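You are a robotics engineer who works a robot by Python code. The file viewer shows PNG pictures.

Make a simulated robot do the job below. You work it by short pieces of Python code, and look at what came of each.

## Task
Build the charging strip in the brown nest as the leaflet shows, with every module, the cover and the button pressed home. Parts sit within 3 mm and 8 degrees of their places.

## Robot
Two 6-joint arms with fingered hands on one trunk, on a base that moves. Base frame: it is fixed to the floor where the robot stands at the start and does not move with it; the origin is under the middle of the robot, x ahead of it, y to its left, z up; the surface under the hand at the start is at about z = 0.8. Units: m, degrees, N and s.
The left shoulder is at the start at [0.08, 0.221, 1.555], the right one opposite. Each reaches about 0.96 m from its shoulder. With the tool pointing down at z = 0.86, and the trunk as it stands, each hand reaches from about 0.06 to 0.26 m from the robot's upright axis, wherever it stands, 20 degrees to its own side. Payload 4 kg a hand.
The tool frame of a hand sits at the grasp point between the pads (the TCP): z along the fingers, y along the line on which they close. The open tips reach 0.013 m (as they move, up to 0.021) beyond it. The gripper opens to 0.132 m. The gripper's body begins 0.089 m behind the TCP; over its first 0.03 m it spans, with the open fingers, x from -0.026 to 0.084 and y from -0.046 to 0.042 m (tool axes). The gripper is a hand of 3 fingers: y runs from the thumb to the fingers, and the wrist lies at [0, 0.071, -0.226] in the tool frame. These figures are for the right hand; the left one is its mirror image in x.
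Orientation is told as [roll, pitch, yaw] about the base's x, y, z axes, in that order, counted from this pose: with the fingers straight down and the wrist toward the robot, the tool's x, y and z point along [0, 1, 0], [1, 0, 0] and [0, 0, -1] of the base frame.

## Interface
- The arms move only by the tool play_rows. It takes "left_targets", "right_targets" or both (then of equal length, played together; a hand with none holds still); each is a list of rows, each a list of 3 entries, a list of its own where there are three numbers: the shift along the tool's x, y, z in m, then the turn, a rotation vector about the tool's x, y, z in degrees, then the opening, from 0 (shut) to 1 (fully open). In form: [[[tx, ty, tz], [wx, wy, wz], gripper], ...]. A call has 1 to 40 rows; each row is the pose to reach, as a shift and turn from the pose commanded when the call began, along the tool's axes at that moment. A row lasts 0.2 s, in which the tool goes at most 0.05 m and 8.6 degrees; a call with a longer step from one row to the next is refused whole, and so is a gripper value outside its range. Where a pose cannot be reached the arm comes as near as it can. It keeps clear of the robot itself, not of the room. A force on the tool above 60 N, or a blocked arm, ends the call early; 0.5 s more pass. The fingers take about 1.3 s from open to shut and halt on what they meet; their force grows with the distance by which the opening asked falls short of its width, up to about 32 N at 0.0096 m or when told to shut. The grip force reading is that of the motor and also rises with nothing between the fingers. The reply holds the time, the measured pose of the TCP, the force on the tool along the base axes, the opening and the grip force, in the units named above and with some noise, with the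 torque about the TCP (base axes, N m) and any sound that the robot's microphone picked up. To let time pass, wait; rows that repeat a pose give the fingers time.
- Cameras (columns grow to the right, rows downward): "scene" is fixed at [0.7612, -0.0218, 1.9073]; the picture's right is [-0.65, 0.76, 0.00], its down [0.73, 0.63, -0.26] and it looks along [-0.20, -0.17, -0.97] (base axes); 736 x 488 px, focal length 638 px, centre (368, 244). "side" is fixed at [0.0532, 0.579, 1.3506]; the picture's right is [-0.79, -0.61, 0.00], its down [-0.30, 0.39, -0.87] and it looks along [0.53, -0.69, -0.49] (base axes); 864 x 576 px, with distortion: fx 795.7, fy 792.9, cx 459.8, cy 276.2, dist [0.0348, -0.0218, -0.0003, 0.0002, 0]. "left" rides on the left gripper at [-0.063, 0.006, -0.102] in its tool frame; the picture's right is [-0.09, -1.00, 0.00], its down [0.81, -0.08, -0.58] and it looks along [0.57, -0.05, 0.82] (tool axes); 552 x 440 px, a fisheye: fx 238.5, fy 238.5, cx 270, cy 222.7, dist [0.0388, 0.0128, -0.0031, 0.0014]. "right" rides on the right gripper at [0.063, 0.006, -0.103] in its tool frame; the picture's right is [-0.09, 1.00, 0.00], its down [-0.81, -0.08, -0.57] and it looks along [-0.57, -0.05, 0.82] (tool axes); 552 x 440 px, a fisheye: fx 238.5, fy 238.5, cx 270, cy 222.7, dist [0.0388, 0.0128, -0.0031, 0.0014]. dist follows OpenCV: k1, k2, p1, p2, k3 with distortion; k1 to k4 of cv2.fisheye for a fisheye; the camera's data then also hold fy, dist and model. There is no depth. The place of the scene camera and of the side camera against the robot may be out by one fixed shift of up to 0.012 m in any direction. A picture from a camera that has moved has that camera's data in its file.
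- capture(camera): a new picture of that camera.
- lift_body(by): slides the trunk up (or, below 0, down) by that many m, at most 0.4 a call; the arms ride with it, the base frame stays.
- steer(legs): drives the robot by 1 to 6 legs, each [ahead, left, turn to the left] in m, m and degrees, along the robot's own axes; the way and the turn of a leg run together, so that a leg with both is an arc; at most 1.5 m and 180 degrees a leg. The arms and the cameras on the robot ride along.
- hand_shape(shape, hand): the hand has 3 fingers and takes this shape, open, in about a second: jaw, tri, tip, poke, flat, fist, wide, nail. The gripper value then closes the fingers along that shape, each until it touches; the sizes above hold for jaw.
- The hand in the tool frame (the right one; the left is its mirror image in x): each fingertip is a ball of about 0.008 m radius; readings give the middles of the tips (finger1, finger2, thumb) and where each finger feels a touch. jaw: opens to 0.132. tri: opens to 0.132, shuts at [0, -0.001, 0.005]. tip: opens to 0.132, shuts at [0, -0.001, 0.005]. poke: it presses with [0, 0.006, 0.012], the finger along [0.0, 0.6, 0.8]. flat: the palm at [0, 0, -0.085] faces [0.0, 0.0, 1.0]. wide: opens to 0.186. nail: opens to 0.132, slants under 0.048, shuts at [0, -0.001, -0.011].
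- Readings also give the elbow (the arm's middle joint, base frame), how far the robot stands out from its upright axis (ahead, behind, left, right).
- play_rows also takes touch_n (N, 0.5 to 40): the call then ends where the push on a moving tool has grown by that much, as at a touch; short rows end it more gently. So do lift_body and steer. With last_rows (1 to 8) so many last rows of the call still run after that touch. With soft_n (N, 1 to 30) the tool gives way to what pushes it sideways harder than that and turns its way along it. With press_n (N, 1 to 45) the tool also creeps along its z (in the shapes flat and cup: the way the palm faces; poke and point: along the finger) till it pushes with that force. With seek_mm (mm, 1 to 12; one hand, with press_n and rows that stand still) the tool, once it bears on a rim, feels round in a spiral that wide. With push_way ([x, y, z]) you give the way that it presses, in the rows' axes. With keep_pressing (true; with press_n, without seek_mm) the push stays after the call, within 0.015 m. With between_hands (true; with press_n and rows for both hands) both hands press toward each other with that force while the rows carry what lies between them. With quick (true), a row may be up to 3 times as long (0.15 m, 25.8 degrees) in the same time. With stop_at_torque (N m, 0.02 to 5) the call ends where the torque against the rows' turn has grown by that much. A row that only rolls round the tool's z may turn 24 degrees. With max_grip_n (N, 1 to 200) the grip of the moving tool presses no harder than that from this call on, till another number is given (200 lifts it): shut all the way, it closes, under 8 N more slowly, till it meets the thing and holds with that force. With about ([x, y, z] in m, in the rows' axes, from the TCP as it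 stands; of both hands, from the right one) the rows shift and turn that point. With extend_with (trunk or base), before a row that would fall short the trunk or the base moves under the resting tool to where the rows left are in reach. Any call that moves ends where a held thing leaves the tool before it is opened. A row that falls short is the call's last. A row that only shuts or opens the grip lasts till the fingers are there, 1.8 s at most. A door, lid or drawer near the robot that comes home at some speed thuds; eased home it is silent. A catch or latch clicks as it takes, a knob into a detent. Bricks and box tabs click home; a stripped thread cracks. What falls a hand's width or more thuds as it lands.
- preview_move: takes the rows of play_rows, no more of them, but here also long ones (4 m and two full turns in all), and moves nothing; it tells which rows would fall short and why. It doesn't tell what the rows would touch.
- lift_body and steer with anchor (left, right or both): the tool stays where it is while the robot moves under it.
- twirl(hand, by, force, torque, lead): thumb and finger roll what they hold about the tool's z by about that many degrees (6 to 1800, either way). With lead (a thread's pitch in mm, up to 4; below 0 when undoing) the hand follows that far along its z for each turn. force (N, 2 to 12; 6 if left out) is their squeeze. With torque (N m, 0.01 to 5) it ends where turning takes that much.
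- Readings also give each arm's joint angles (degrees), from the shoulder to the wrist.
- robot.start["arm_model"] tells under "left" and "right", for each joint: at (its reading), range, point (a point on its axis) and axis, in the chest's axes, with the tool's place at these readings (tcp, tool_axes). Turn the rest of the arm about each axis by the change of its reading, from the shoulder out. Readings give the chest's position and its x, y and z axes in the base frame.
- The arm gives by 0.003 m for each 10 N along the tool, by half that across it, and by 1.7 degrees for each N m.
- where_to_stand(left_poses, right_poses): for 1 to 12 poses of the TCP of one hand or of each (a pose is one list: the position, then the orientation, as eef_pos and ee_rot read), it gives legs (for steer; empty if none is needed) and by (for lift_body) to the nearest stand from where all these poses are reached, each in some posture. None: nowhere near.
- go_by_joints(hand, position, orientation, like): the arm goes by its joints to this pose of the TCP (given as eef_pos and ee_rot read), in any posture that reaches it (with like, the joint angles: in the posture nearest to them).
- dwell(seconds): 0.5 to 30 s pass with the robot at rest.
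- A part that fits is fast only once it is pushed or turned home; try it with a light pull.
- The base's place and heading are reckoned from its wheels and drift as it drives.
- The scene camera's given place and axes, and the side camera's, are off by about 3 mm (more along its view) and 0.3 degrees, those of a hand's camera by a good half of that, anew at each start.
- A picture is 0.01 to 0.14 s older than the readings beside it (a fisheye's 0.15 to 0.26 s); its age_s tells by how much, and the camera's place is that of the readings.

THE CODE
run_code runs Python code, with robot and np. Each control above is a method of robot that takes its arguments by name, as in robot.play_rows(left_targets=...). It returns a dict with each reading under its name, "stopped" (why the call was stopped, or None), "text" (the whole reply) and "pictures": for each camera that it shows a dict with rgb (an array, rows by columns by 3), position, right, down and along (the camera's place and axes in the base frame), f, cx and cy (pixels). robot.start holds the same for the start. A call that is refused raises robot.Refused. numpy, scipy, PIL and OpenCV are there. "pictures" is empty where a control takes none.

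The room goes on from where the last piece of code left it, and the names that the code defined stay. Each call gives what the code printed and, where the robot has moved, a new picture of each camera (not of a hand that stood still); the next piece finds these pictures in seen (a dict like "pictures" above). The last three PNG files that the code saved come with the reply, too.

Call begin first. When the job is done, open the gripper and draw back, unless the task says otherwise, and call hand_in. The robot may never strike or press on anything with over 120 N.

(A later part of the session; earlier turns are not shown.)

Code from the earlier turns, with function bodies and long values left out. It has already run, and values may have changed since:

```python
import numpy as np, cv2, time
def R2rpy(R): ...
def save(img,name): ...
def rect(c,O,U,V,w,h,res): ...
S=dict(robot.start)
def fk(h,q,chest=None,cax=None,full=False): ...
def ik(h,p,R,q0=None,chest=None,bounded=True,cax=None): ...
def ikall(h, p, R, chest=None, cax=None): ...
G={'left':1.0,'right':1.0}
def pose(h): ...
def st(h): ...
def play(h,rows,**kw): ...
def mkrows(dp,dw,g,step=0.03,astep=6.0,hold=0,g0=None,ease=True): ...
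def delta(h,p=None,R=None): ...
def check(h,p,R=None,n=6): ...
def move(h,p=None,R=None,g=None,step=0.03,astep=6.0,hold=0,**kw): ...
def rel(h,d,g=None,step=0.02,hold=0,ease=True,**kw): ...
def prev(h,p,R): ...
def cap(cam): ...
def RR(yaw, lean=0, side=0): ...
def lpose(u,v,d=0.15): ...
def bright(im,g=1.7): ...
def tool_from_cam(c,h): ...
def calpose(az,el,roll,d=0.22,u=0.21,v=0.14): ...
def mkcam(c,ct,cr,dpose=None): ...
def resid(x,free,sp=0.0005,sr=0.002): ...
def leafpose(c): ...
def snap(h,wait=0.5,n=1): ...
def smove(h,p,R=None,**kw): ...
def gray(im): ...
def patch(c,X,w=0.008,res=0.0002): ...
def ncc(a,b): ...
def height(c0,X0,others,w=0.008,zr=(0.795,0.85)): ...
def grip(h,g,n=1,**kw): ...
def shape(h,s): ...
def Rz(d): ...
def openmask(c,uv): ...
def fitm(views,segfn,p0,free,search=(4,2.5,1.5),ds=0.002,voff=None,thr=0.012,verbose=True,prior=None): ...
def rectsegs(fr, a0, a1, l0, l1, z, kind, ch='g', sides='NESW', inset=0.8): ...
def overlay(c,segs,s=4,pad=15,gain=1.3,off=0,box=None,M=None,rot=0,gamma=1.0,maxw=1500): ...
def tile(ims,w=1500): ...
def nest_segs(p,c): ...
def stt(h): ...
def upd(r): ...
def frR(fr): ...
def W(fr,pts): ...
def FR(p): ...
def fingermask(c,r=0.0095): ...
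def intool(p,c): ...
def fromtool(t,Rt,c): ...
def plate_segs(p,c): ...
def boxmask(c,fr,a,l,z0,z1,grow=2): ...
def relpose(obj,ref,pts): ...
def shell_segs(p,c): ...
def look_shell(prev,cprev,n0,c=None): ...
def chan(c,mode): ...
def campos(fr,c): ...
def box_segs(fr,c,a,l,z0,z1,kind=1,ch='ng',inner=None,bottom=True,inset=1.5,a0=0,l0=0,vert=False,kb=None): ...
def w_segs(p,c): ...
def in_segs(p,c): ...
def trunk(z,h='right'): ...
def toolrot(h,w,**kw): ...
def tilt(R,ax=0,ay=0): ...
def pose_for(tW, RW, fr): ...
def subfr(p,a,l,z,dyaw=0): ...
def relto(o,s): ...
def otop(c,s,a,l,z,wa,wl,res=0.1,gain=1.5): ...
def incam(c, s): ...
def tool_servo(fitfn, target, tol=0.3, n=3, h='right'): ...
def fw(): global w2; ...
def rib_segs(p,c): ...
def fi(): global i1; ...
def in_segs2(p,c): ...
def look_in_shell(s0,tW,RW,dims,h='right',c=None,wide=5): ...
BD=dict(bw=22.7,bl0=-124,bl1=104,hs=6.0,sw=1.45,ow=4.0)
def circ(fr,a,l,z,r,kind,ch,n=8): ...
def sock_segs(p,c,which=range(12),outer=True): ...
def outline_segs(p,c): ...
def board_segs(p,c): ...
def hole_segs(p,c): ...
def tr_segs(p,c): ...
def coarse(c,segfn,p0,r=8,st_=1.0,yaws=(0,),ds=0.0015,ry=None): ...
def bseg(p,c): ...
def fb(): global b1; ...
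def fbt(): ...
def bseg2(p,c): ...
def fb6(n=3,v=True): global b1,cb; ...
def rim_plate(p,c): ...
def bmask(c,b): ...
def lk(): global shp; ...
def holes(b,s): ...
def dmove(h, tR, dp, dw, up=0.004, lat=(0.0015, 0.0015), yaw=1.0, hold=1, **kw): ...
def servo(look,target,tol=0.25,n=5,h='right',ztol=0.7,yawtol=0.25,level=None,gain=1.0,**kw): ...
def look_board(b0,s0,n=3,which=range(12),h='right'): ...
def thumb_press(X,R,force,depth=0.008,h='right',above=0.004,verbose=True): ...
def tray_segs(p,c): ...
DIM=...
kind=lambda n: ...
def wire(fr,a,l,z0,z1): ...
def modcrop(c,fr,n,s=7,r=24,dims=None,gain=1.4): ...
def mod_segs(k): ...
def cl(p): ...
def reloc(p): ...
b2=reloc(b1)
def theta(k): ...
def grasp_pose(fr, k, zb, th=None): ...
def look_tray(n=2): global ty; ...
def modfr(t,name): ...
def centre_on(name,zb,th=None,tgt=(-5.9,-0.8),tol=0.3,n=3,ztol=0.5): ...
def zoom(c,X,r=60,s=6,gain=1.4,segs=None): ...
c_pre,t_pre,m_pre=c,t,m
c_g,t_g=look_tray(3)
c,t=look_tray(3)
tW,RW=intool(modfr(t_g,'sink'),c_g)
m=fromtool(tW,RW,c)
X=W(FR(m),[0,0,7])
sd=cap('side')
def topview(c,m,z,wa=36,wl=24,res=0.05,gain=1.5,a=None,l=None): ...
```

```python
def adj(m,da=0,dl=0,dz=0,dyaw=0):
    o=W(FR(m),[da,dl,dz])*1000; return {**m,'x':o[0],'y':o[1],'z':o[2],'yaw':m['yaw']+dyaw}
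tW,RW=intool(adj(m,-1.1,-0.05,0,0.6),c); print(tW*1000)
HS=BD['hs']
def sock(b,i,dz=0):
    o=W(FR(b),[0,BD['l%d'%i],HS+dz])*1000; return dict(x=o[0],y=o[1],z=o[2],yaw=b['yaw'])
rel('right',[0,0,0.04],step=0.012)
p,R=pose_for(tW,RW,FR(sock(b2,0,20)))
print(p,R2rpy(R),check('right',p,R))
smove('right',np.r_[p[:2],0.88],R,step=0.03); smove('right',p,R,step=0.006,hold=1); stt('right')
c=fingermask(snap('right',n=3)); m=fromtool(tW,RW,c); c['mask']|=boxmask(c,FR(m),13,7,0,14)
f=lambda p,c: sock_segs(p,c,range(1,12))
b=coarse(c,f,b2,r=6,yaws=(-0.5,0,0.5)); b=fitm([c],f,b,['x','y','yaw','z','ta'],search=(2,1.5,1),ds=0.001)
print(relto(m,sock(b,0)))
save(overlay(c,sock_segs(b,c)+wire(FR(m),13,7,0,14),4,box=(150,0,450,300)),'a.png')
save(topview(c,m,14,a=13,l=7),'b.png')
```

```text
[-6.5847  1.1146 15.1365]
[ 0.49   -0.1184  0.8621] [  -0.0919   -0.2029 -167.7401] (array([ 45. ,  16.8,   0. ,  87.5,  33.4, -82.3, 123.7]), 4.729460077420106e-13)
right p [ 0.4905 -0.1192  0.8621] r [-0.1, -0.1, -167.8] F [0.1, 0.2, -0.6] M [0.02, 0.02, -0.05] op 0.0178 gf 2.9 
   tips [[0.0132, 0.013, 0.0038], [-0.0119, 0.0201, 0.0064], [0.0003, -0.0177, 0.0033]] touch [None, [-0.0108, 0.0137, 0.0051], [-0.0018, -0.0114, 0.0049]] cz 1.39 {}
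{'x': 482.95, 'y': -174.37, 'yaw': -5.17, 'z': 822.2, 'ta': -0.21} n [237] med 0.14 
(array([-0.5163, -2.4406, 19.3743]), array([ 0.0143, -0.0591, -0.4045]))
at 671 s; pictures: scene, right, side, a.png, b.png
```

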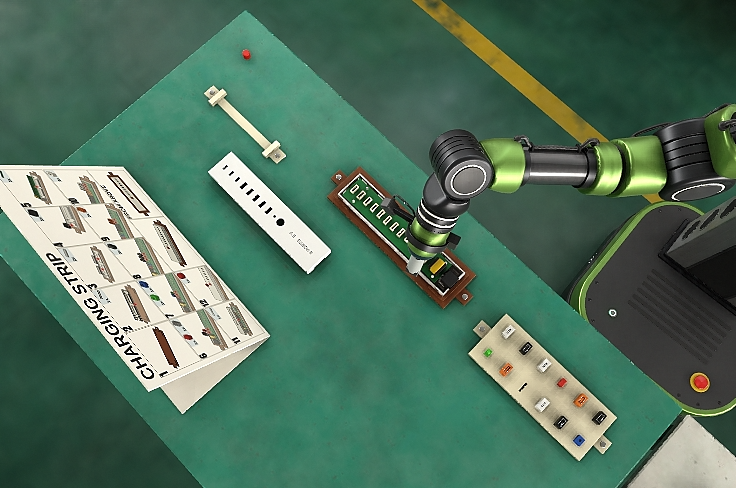

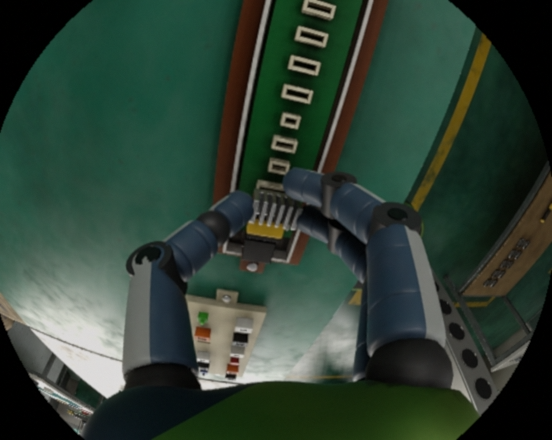

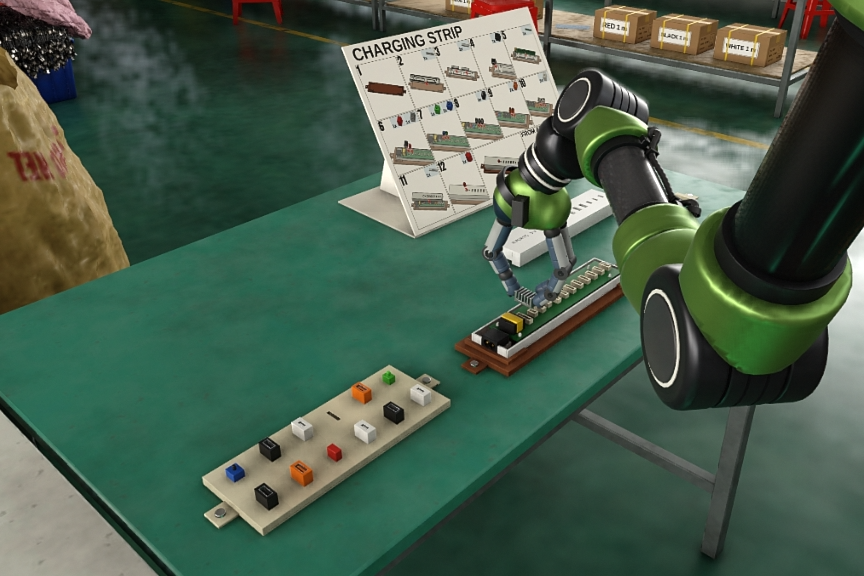

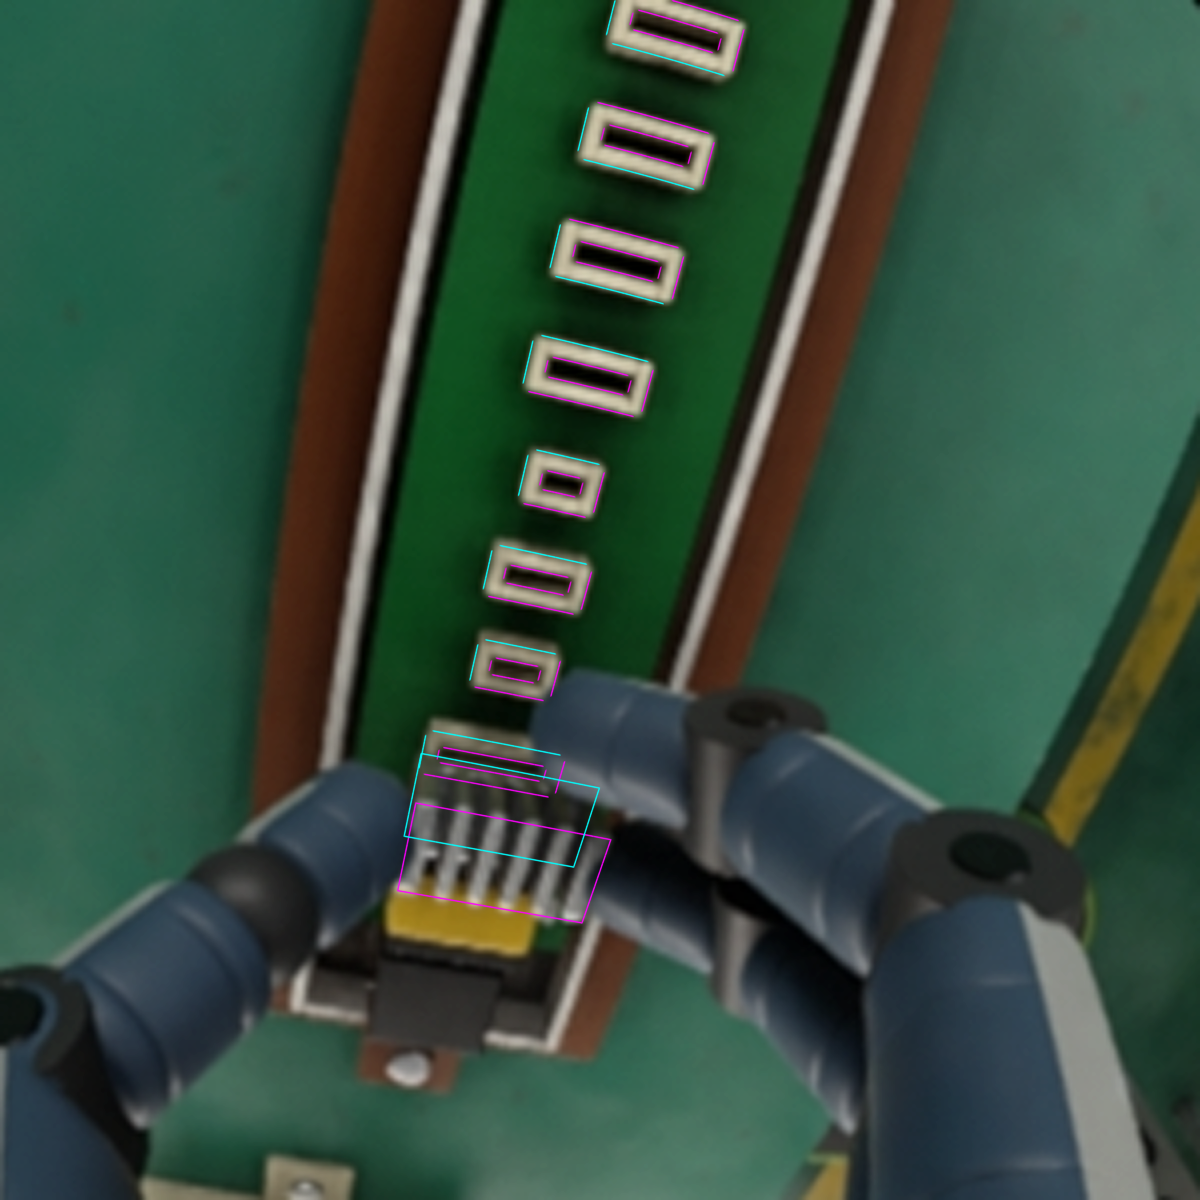

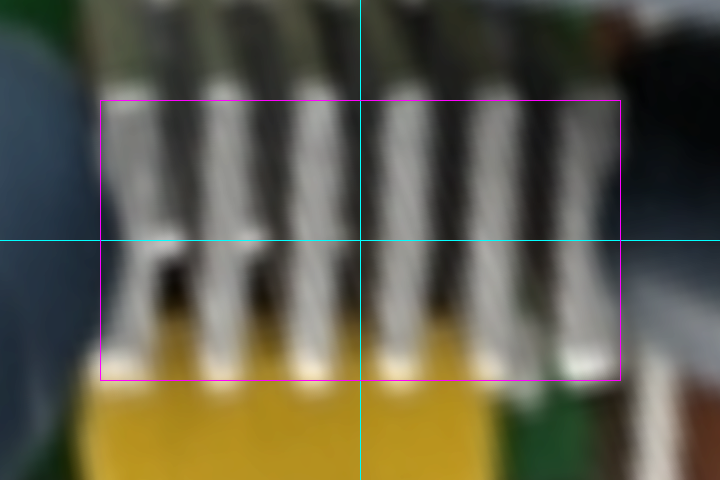

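```python
bb=cl(b)
def look_sock(i,k,which=None,n=2):
    global bb
    c=fingermask(snap('right',n=n)); m=fromtool(tW,RW,c); a,l,h=DIM[k]; c['mask']|=boxmask(c,FR(m),a,l,0,h)
    wh=which if which is not None else range(i+1,12)
    f=lambda p,c: sock_segs(p,c,wh)
    b=coarse(c,f,bb,r=2); b=fitm([c],f,b,['x','y','yaw','z','ta'],search=(2,1.5,1),ds=0.0007,verbose=False)
    bb=cl(b); s=sock(b,i); s['_n']=b['_n']; s['_e']=b['_e']; s['b']=b
    print('   board',bb,'gf',S['right_grasp_force'])
    return c,m,s
c,m,s=servo(lambda: look_sock(0,'sink'),(0,0.1,8.5),tol=0.2,n=4,yawtol=0.6,up=0.002,lat=(0.001,0.001),yaw=0.7,touch_n=2)
stt('right')
save(tile([overlay(c,sock_segs(s['b'],c)+wire(FR(m),13,7,0,14),6,box=(220,100,340,260)),topview(c,m,14,a=13,l=7)]),'a.png')
sd=cap('side'); save(zoom(sd,W(FR(m),[0,0,0]),r=50,s=9),'b.png')
```

```text
board {'x': 482.93, 'y': -174.37, 'yaw': -5.19, 'z': 822.17, 'ta': -0.07, 'tl': 0.0} gf 3.4
  rel [-0.52 -2.43 19.24] rot [ 0.01 -0.06 -0.38] n 335 0.12 tp [ 0.4905 -0.1192  0.8621]
   board {'x': 484.09, 'y': -174.85, 'yaw': -5.33, 'z': 821.36, 'ta': 0.18, 'tl': 0.0} gf 3.7
  rel [0.37 0.17 8.07] rot [0.   0.02 0.16] n 290 0.13 tp [ 0.493  -0.1172  0.8504]
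   board {'x': 484.26, 'y': -174.76, 'yaw': -5.2, 'z': 821.35, 'ta': 0.09, 'tl': 0.0} gf 4.0
  rel [-0.16 -0.21  8.7 ] rot [-0.03  0.15  0.13] n 293 0.14 tp [ 0.4925 -0.1174  0.8509]
   board {'x': 481.57, 'y': -173.36, 'yaw': -5.24, 'z': 821.21, 'ta': 0.07, 'tl': 0.0} gf 3.6
  rel [-0.13  0.28  8.75] rot [-0.16  0.36  0.14] n 314 0.16 tp [ 0.49   -0.1155  0.8508]
right p [ 0.49   -0.1155  0.8508] r [-0.2, -0.6, -167.3] F [0.1, 0.3, -0.6] M [0.01, 0.01, -0.01] op 0.0185 gf 3.6 
   tips [[0.0115, 0.0142, 0.0041], [-0.0119, 0.019, 0.0063], [0.0003, -0.0177, 0.0033]] touch None cz 1.39 {}
at 680 s; pictures: scene, right, side, a.png, b.png
```

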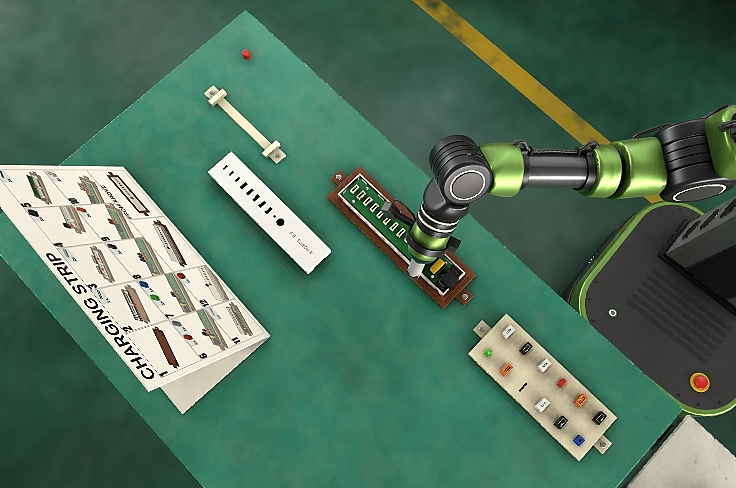

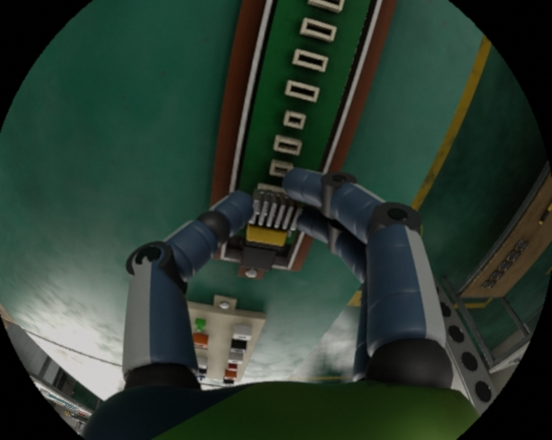

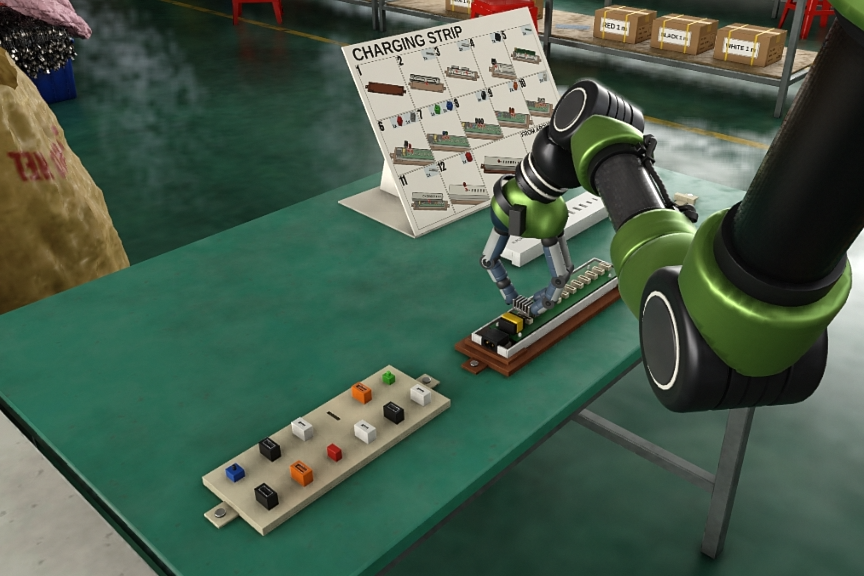

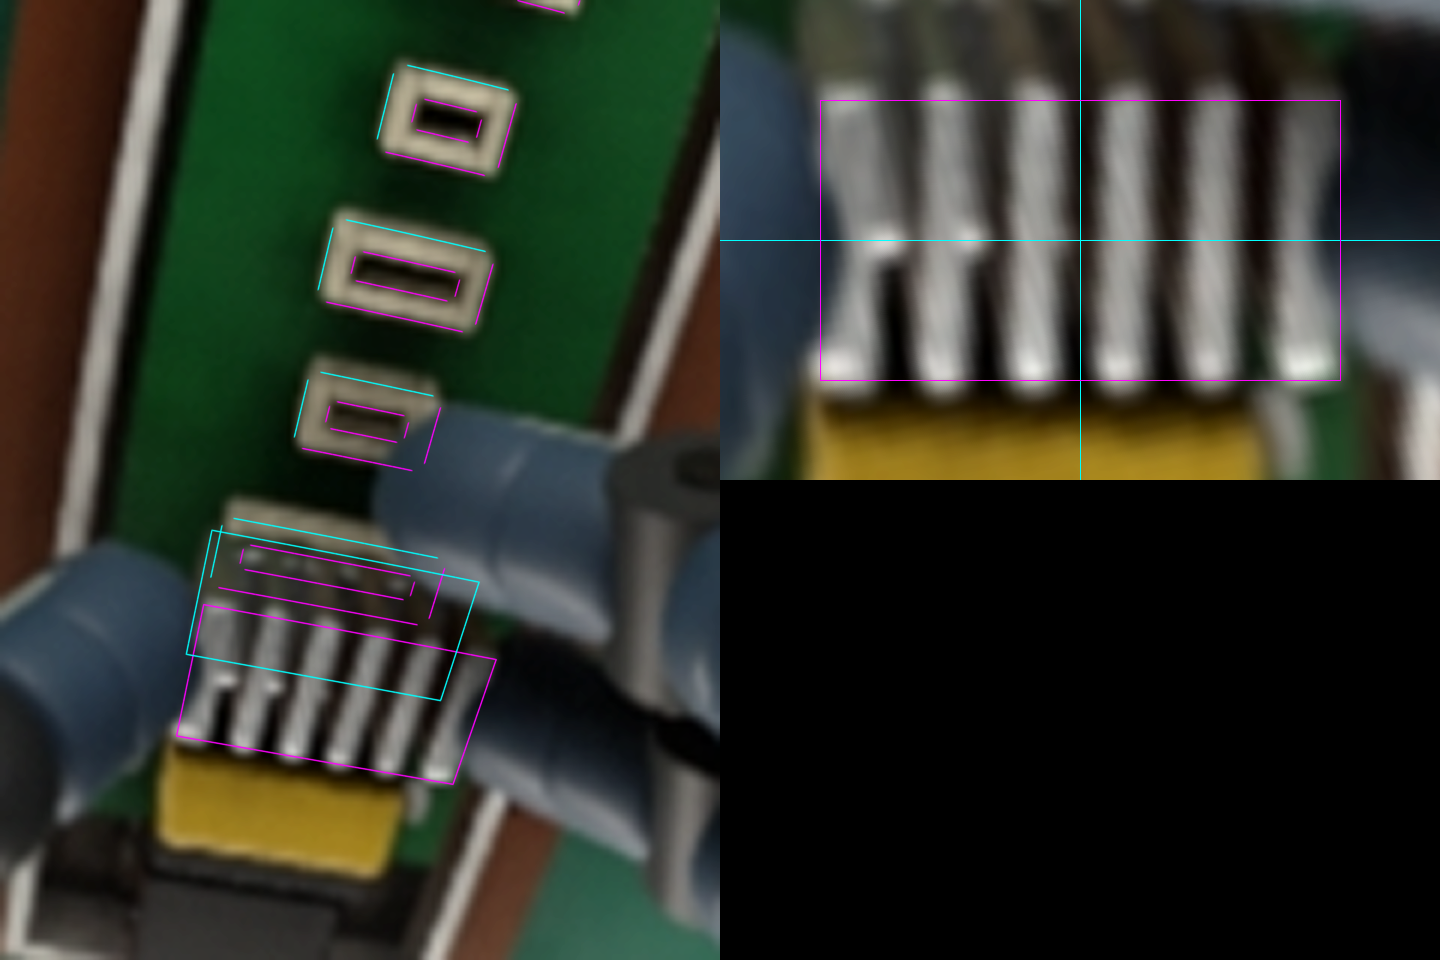

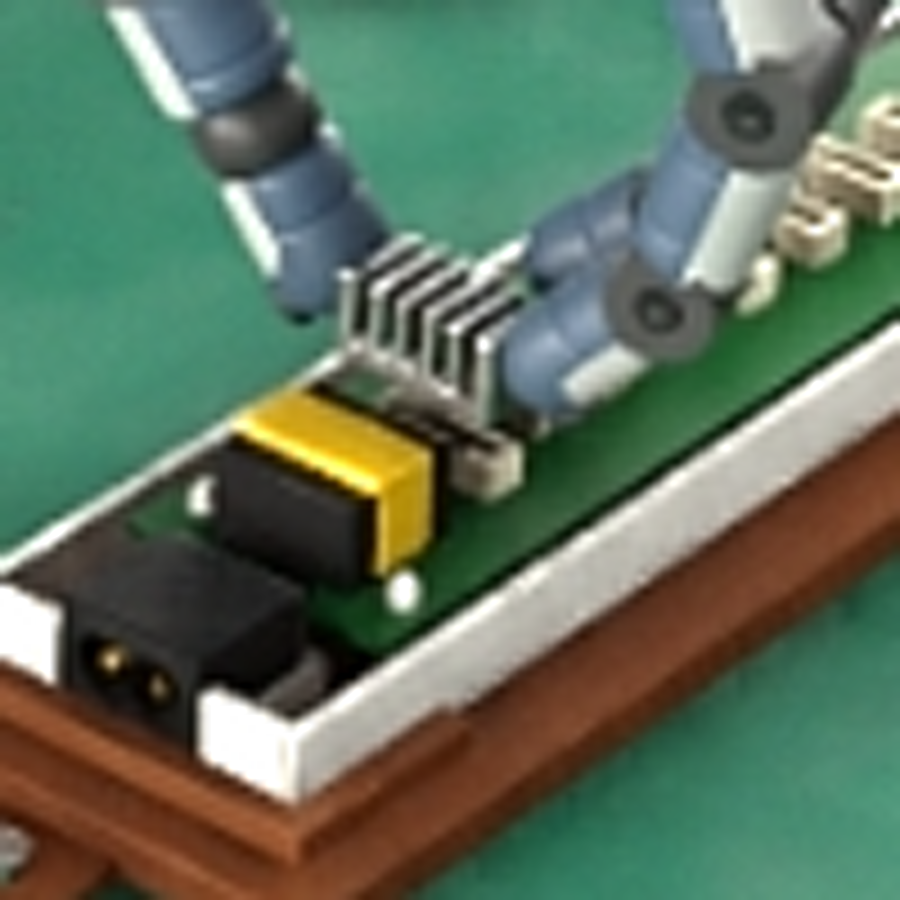

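```python
r=rel('right',[0,0,-0.003],step=0.0006,ease=False,touch_n=1.5,hold=1); stt('right')
c,m,s=look_sock(0,'sink'); print(relto(m,s))
r=rel('right',[0,0,-0.007],step=0.0005,ease=False,touch_n=1.5); stt('right')
c,m,s=look_sock(0,'sink'); print(relto(m,s)); stt('right')
save(tile([overlay(c,sock_segs(s['b'],c)+wire(FR(m),13,7,0,14),6,box=(220,140,340,260)),topview(c,m,14,a=13,l=7)]),'a.png')
sd=cap('side'); save(zoom(sd,W(FR(m),[0,0,0]),r=50,s=9),'b.png')
```

```text
right p [ 0.4909 -0.115   0.8487] r [-0.2, -0.6, -167.3] F [-0.5, 0.2, -0.4] M [0.0, -0.01, -0.03] op 0.0185 gf 3.6 
   tips [[0.0115, 0.0142, 0.0041], [-0.0119, 0.019, 0.0063], [0.0003, -0.0177, 0.0033]] touch [None, [-0.0088, 0.0142, 0.0054], [-0.002, -0.0107, 0.0047]] cz 1.39 {}
   board {'x': 482.07, 'y': -173.2, 'yaw': -5.17, 'z': 822.1, 'ta': -0.2, 'tl': 0.0} gf 3.9
(array([0.4382, 0.7322, 5.9603]), array([-0.1297,  0.2853,  0.1119]))
STOPPED: stopped in row 5 (right hand): the force on the tool changed by as much as was asked; the commanded pose now lies on the row's line, as far along as the tool got
right p [ 0.4908 -0.1158  0.8469] r [-0.2, -0.6, -167.3] F [0.0, 0.7, 1.1] M [0.03, -0.01, 0.0] op 0.0188 gf 3.7 
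   tips [[0.0115, 0.0142, 0.0041], [-0.0117, 0.0204, 0.0048], [0.0003, -0.0177, 0.0033]] touch [None, [-0.0095, 0.0141, 0.0043], [-0.0015, -0.0106, 0.0037]] cz 1.39 {}
   board {'x': 482.28, 'y': -173.78, 'yaw': -5.34, 'z': 821.96, 'ta': 0.03, 'tl': 0.0} gf 4.2
(array([-0.5639,  0.6619,  4.5461]), array([-0.1247,  0.3086,  0.2443]))
right p [ 0.4904 -0.1155  0.8473] r [-0.2, -0.6, -167.3] F [-0.3, 0.2, 0.3] M [0.02, -0.01, 0.04] op 0.0183 gf 4.2 
   tips [[0.0122, 0.0131, 0.0042], [-0.0118, 0.0186, 0.0051], [0.0003, -0.0177, 0.0033]] touch None cz 1.39 {}
at 684 s; pictures: scene, right, side, a.png, b.png
```

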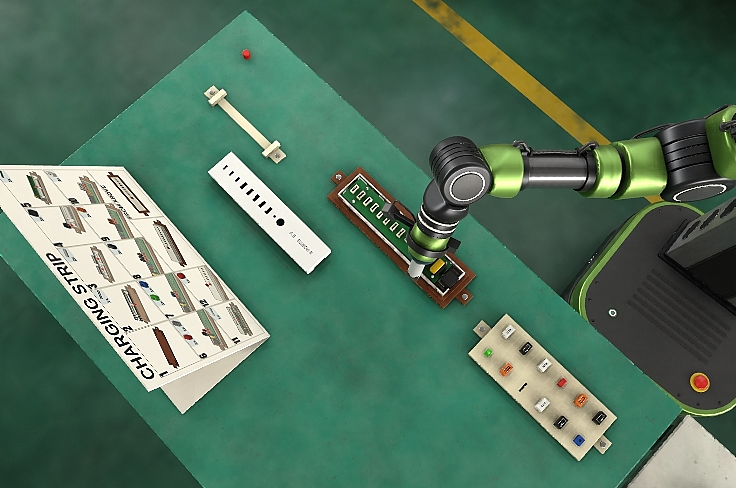

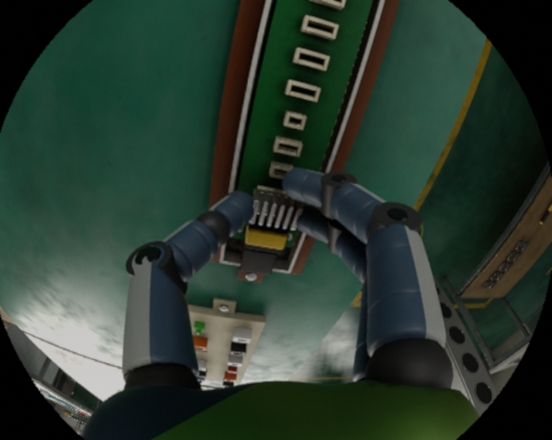

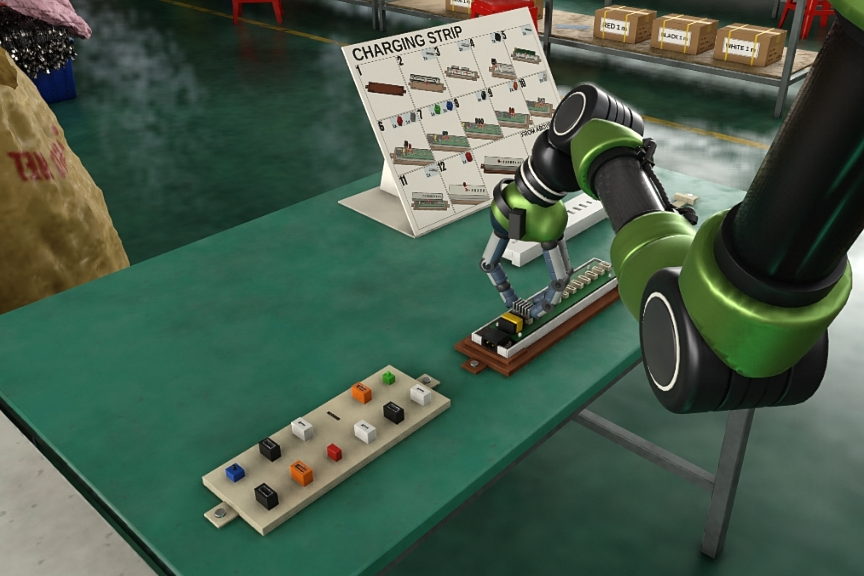

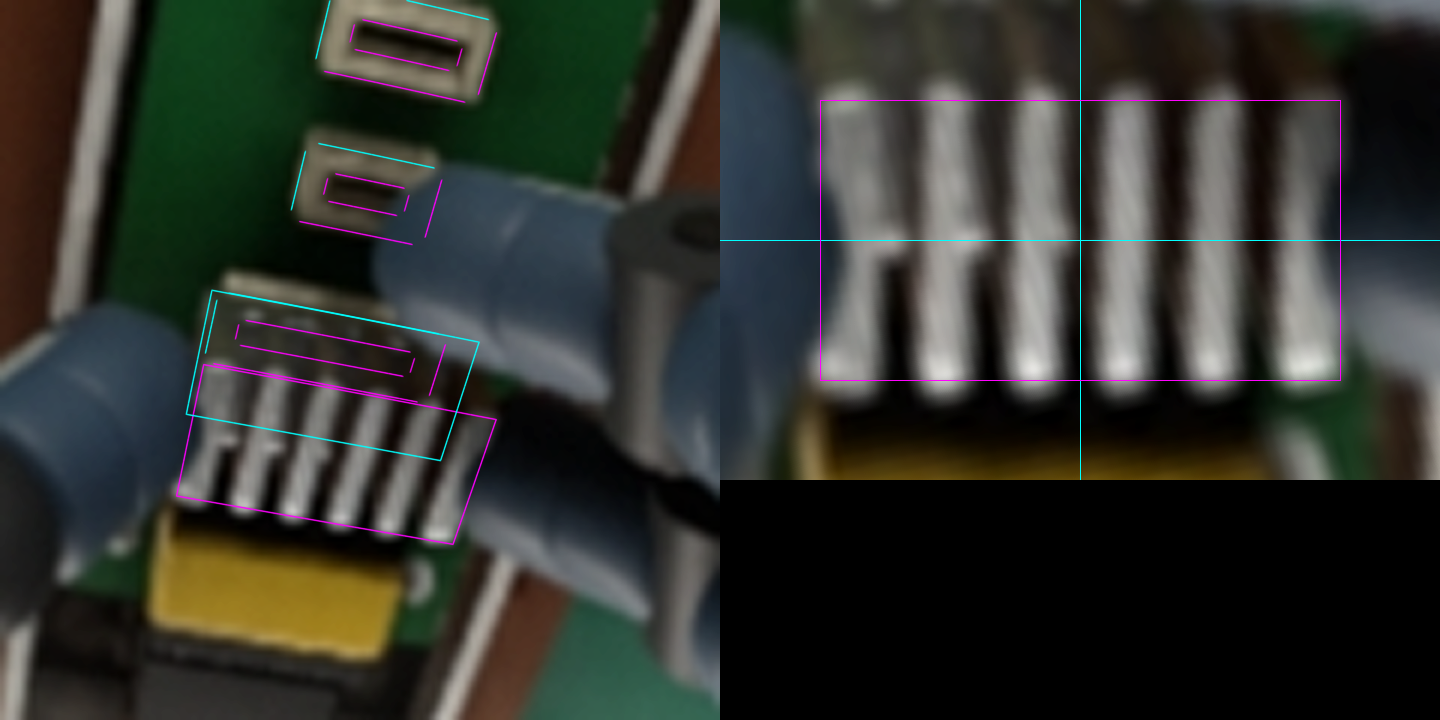

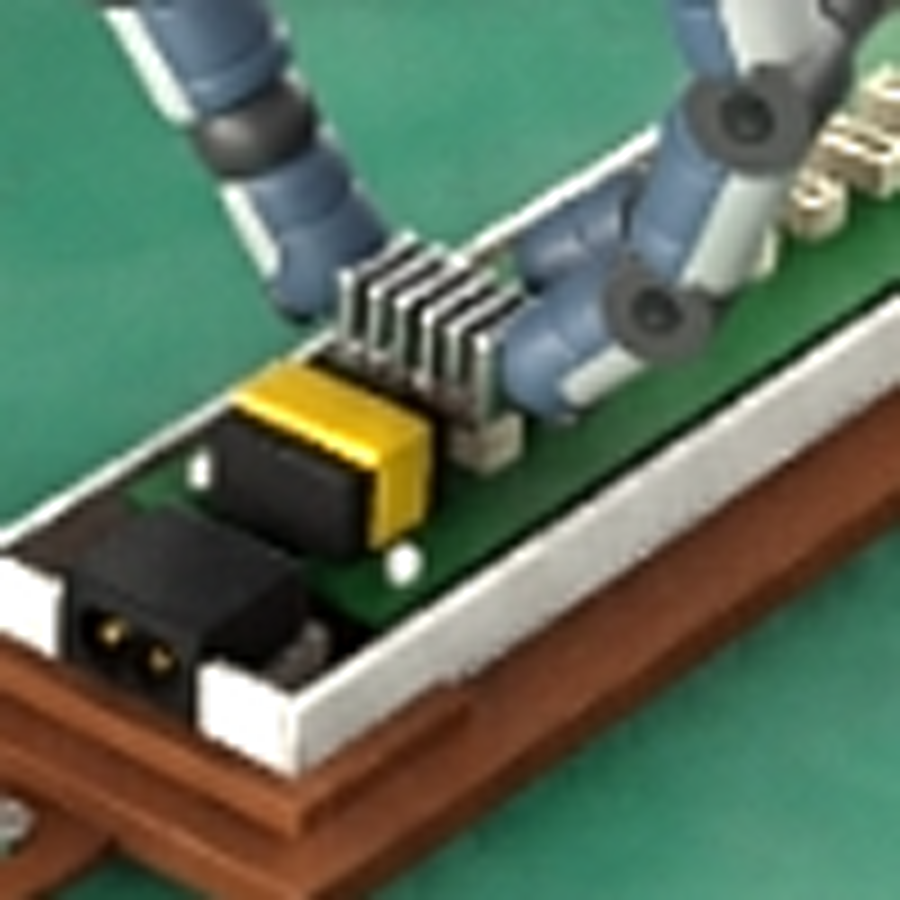

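```python
def lookrel(i,k,**kw):
    c,m,s=look_sock(i,k,**kw); t,r=relto(m,s); print('  rel',t.round(2),r.round(2),'tp',c['tp'],'F',S['right_force']); return c,m,s,t,r
rel('right',[0,0,0.001],hold=1)
for it in range(4):
    c,m,s,t,r=lookrel(0,'sink')
    if np.abs(t[:2]-[0,0.1]).max()<0.25: break
    d=Rz(s['yaw'])@np.r_[np.array([0,0.1])-t[:2],0]/1000
    rel('right',d*0.8,hold=1)
```

```text
board {'x': 482.38, 'y': -173.91, 'yaw': -5.38, 'z': 821.62, 'ta': 0.29, 'tl': 0.0} gf 3.3
  rel [-0.57  0.22  4.8 ] [-0.12  0.31  0.29] tp [ 0.4905 -0.1161  0.8475] F [-0.2, 0.5, 0.2]
   board {'x': 483.35, 'y': -174.43, 'yaw': -5.25, 'z': 821.1, 'ta': -0.12, 'tl': 0.0} gf 3.6
  rel [0.49 0.5  5.78] [-0.08  0.27  0.23] tp [ 0.4924 -0.1164  0.8475] F [0.3, 0.0, -1.2]
   board {'x': 483.35, 'y': -174.36, 'yaw': -5.33, 'z': 821.05, 'ta': 0.3, 'tl': 0.0} gf 3.4
  rel [0.41 0.47 5.36] [-0.08  0.27  0.3 ] tp [ 0.4924 -0.1164  0.8475] F [-1.3, -0.1, -0.1]
   board {'x': 483.06, 'y': -173.02, 'yaw': -5.39, 'z': 822.54, 'ta': 0.1, 'tl': 0.0} gf 3.7
  rel [-0.4  -0.49  5.28] [-0.18  0.36  0.28] tp [ 0.4913 -0.1159  0.8487] F [0.3, 0.5, 0.2]
at 689 s; pictures: scene, side
```

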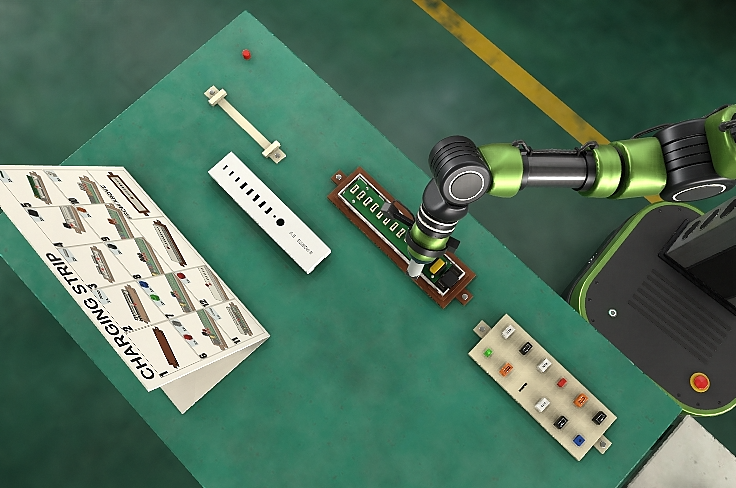

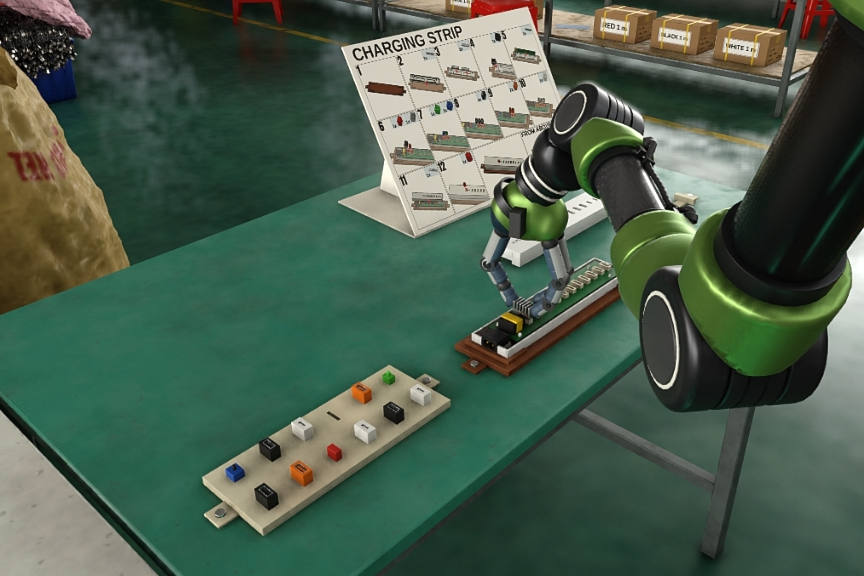

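```python
def peck(i,k,tgt=(0,0),n=6,zin=3.0,touch=1.5,**kw):
    for it in range(n):
        c,m,s,t,r=lookrel(i,k,**kw) if it==0 else (c,m,s,t,r)
        rel('right',[0,0,-max(t[2]+1.0,1.5)/1000],step=0.0006,ease=False,touch_n=touch)
        c,m,s,t,r=lookrel(i,k,**kw)
        if t[2]<zin: print('IN'); return c,m,s,t,r
        d=Rz(s['yaw'])@np.r_[np.array(tgt)-t[:2],0]/1000
        rel('right',[0,0,0.0012]); rel('right',d*0.7,hold=1); t=t+[0,0,1.2]
    print('NOT IN'); return c,m,s,t,r
c,m,s,t,r=peck(0,'sink',n=4)
stt('right')
save(tile([overlay(c,sock_segs(s['b'],c)+wire(FR(m),13,7,0,14),6,box=(220,140,340,260)),topview(c,m,14,a=13,l=7)]),'a.png')
sd=cap('side'); save(zoom(sd,W(FR(m),[0,0,0]),r=50,s=9),'b.png')
```

```text
board {'x': 483.11, 'y': -173.02, 'yaw': -5.35, 'z': 822.46, 'ta': -0.02, 'tl': 0.0} gf 3.8
  rel [-0.31 -0.49  5.49] [-0.18  0.36  0.23] tp [ 0.4914 -0.1159  0.8487] F [-1.0, 0.1, 0.2]
STOPPED: stopped in row 11 (right hand): the force on the tool changed by as much as was asked; the commanded pose now lies on the row's line, as far along as the tool got
   board {'x': 483.27, 'y': -172.8, 'yaw': -5.35, 'z': 821.51, 'ta': 0.32, 'tl': 0.0} gf 3.6
  rel [-0.6  -0.3   0.17] [-0.14  0.38  0.32] tp [ 0.4913 -0.1155  0.8428] F [-0.1, 0.1, 0.1]
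IN
right p [ 0.4913 -0.1155  0.8428] r [-0.2, -0.6, -167.3] F [-0.1, 0.1, 0.1] M [0.02, -0.01, 0.01] op 0.0186 gf 3.6 
   tips [[0.0122, 0.0131, 0.0042], [-0.0118, 0.0186, 0.0051], [0.0003, -0.0177, 0.0033]] touch None cz 1.39 {}
at 693 s; pictures: scene, right, side, a.png, b.png
```

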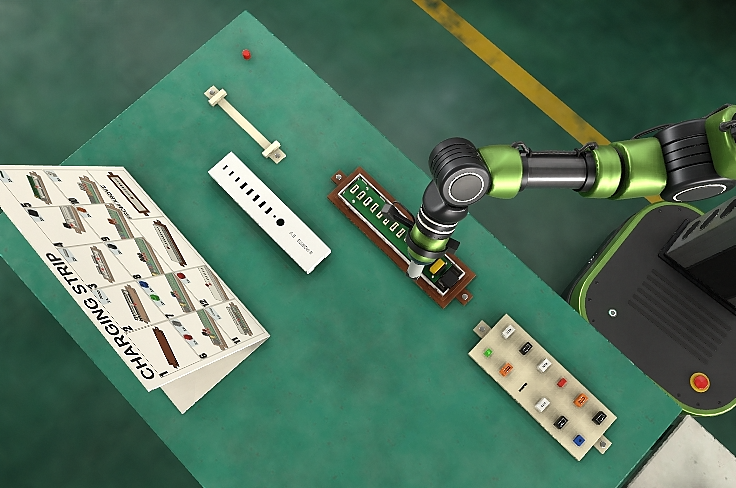

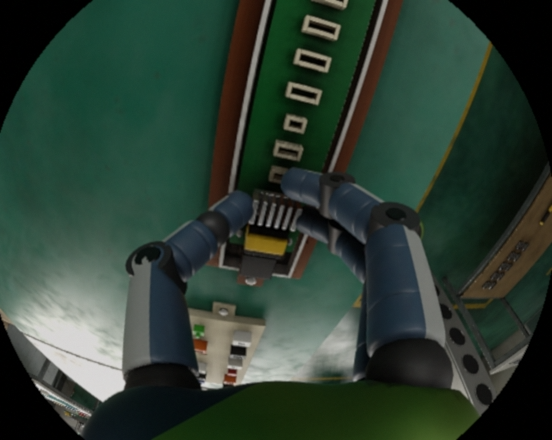

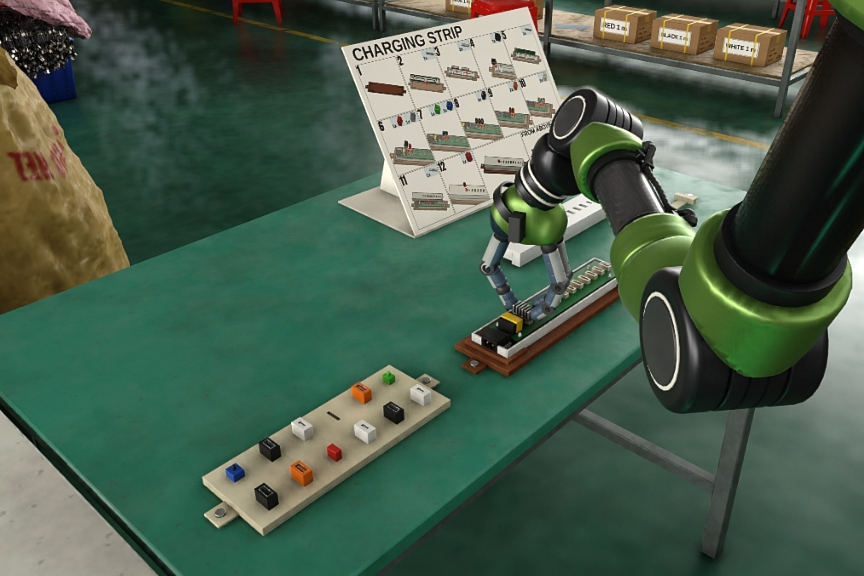

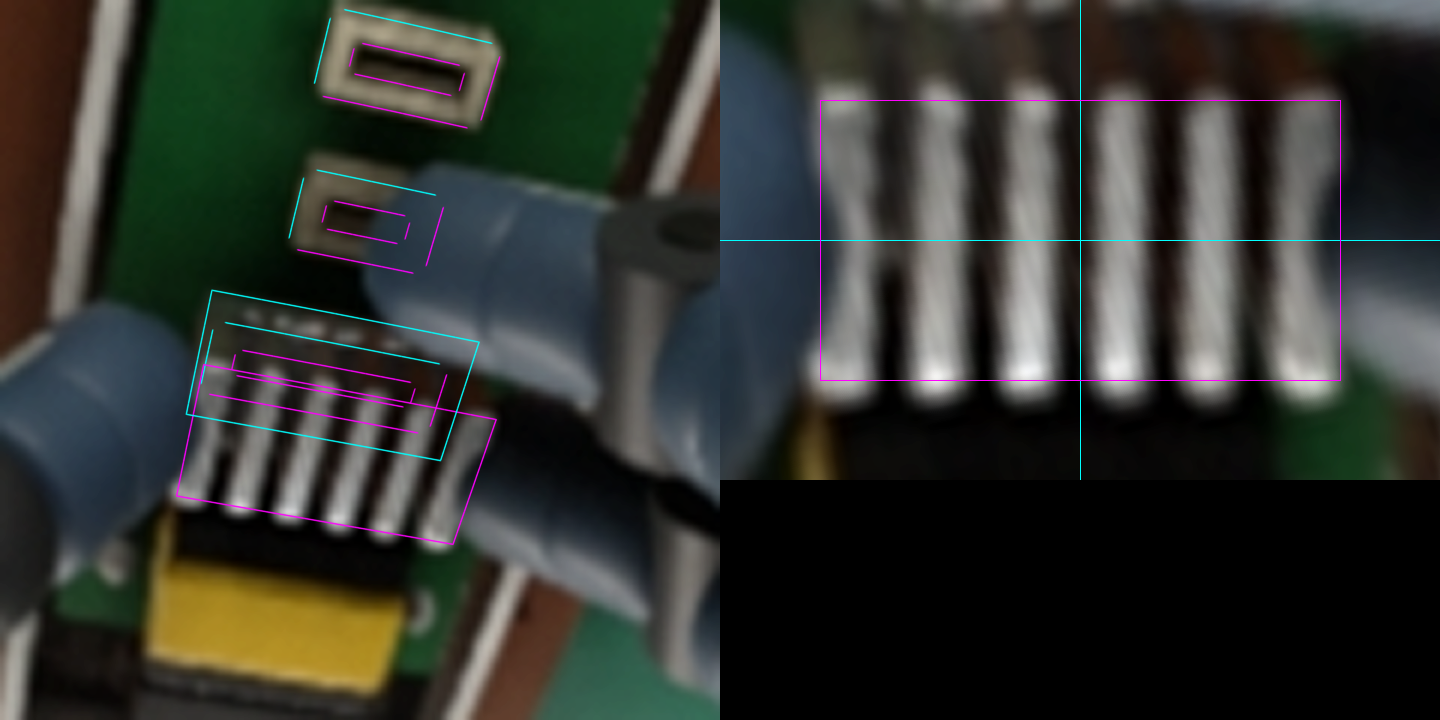

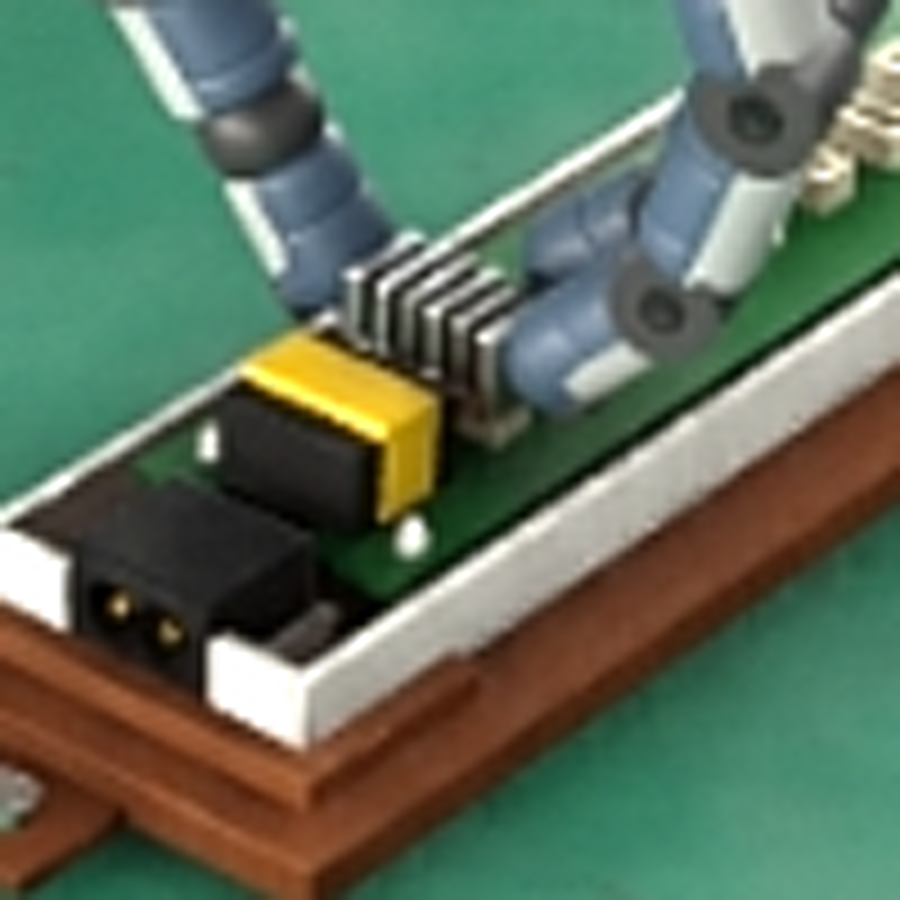

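```python
grip('right',0.24,n=2); rel('right',[0,0,0.022],step=0.005); grip('right',0.42,n=2); stt('right')
def look_b(which,n=2,mods=()):
    global bb
    c=fingermask(snap('right',n=n))
    f=lambda p,c: sock_segs(p,c,which)
    b=coarse(c,f,bb,r=3); b=fitm([c],f,b,['x','y','yaw','z','ta'],search=(2,1.5,1),ds=0.0007,verbose=False); bb=cl(b); return c,b
c,b=look_b(range(1,12)); print(bb)
save(tile([overlay(c,sock_segs(b,c)+wire(FR(sock(b,0)),13,7,0,14),6,box=(220,130,340,250)),topview(c,sock(b,0),14,a=13,l=7)]),'a.png')
R=pose('right')[1]
X=W(FR(sock(b,0)),[0,0,14])
thumb_press(X,R,8,depth=0.006)
stt('right')
```

```text
right p [ 0.4899 -0.1153  0.8635] r [-0.2, -0.6, -167.3] F [0.22, 0.3, 0.0] M [0.01, 0.01, 0.01] op 0.0547 gf 0.0 
   tips [[0.0112, 0.0344, 0.0049], [-0.0121, 0.0345, 0.0053], [0.0003, -0.0365, 0.0043]] touch None cz 1.39 {}
{'x': 482.43, 'y': -173.36, 'yaw': -5.22, 'z': 821.27, 'ta': -0.04, 'tl': 0.0}
STOPPED: stopped in row 9 (right hand): the force on the tool changed by as much as was asked; the commanded pose now lies on the row's line, as far along as the tool got
>> heard: snap
STOPPED: stopped in row 12 (right hand): the force on the tool changed by as much as was asked; the commanded pose now lies on the row's line, as far along as the tool got
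   touch z 0.8553 end z 0.855 F [-1.3, -0.4, 2.6] [None, None, [0.0, -0.0409, 0.0136]]
right p [ 0.4525 -0.1175  0.8685] r [-0.2, -0.5, -167.4] F [0.2, -0.4, 0.5] M [-0.01, 0.04, 0.0] op 0.0553 gf 0.1 
   tips [[0.0112, 0.0344, 0.0049], [-0.0121, 0.0345, 0.0053], [0.0003, -0.0365, 0.0043]] touch None cz 1.3907 {}
at 708 s; pictures: scene, right, side, a.png
```

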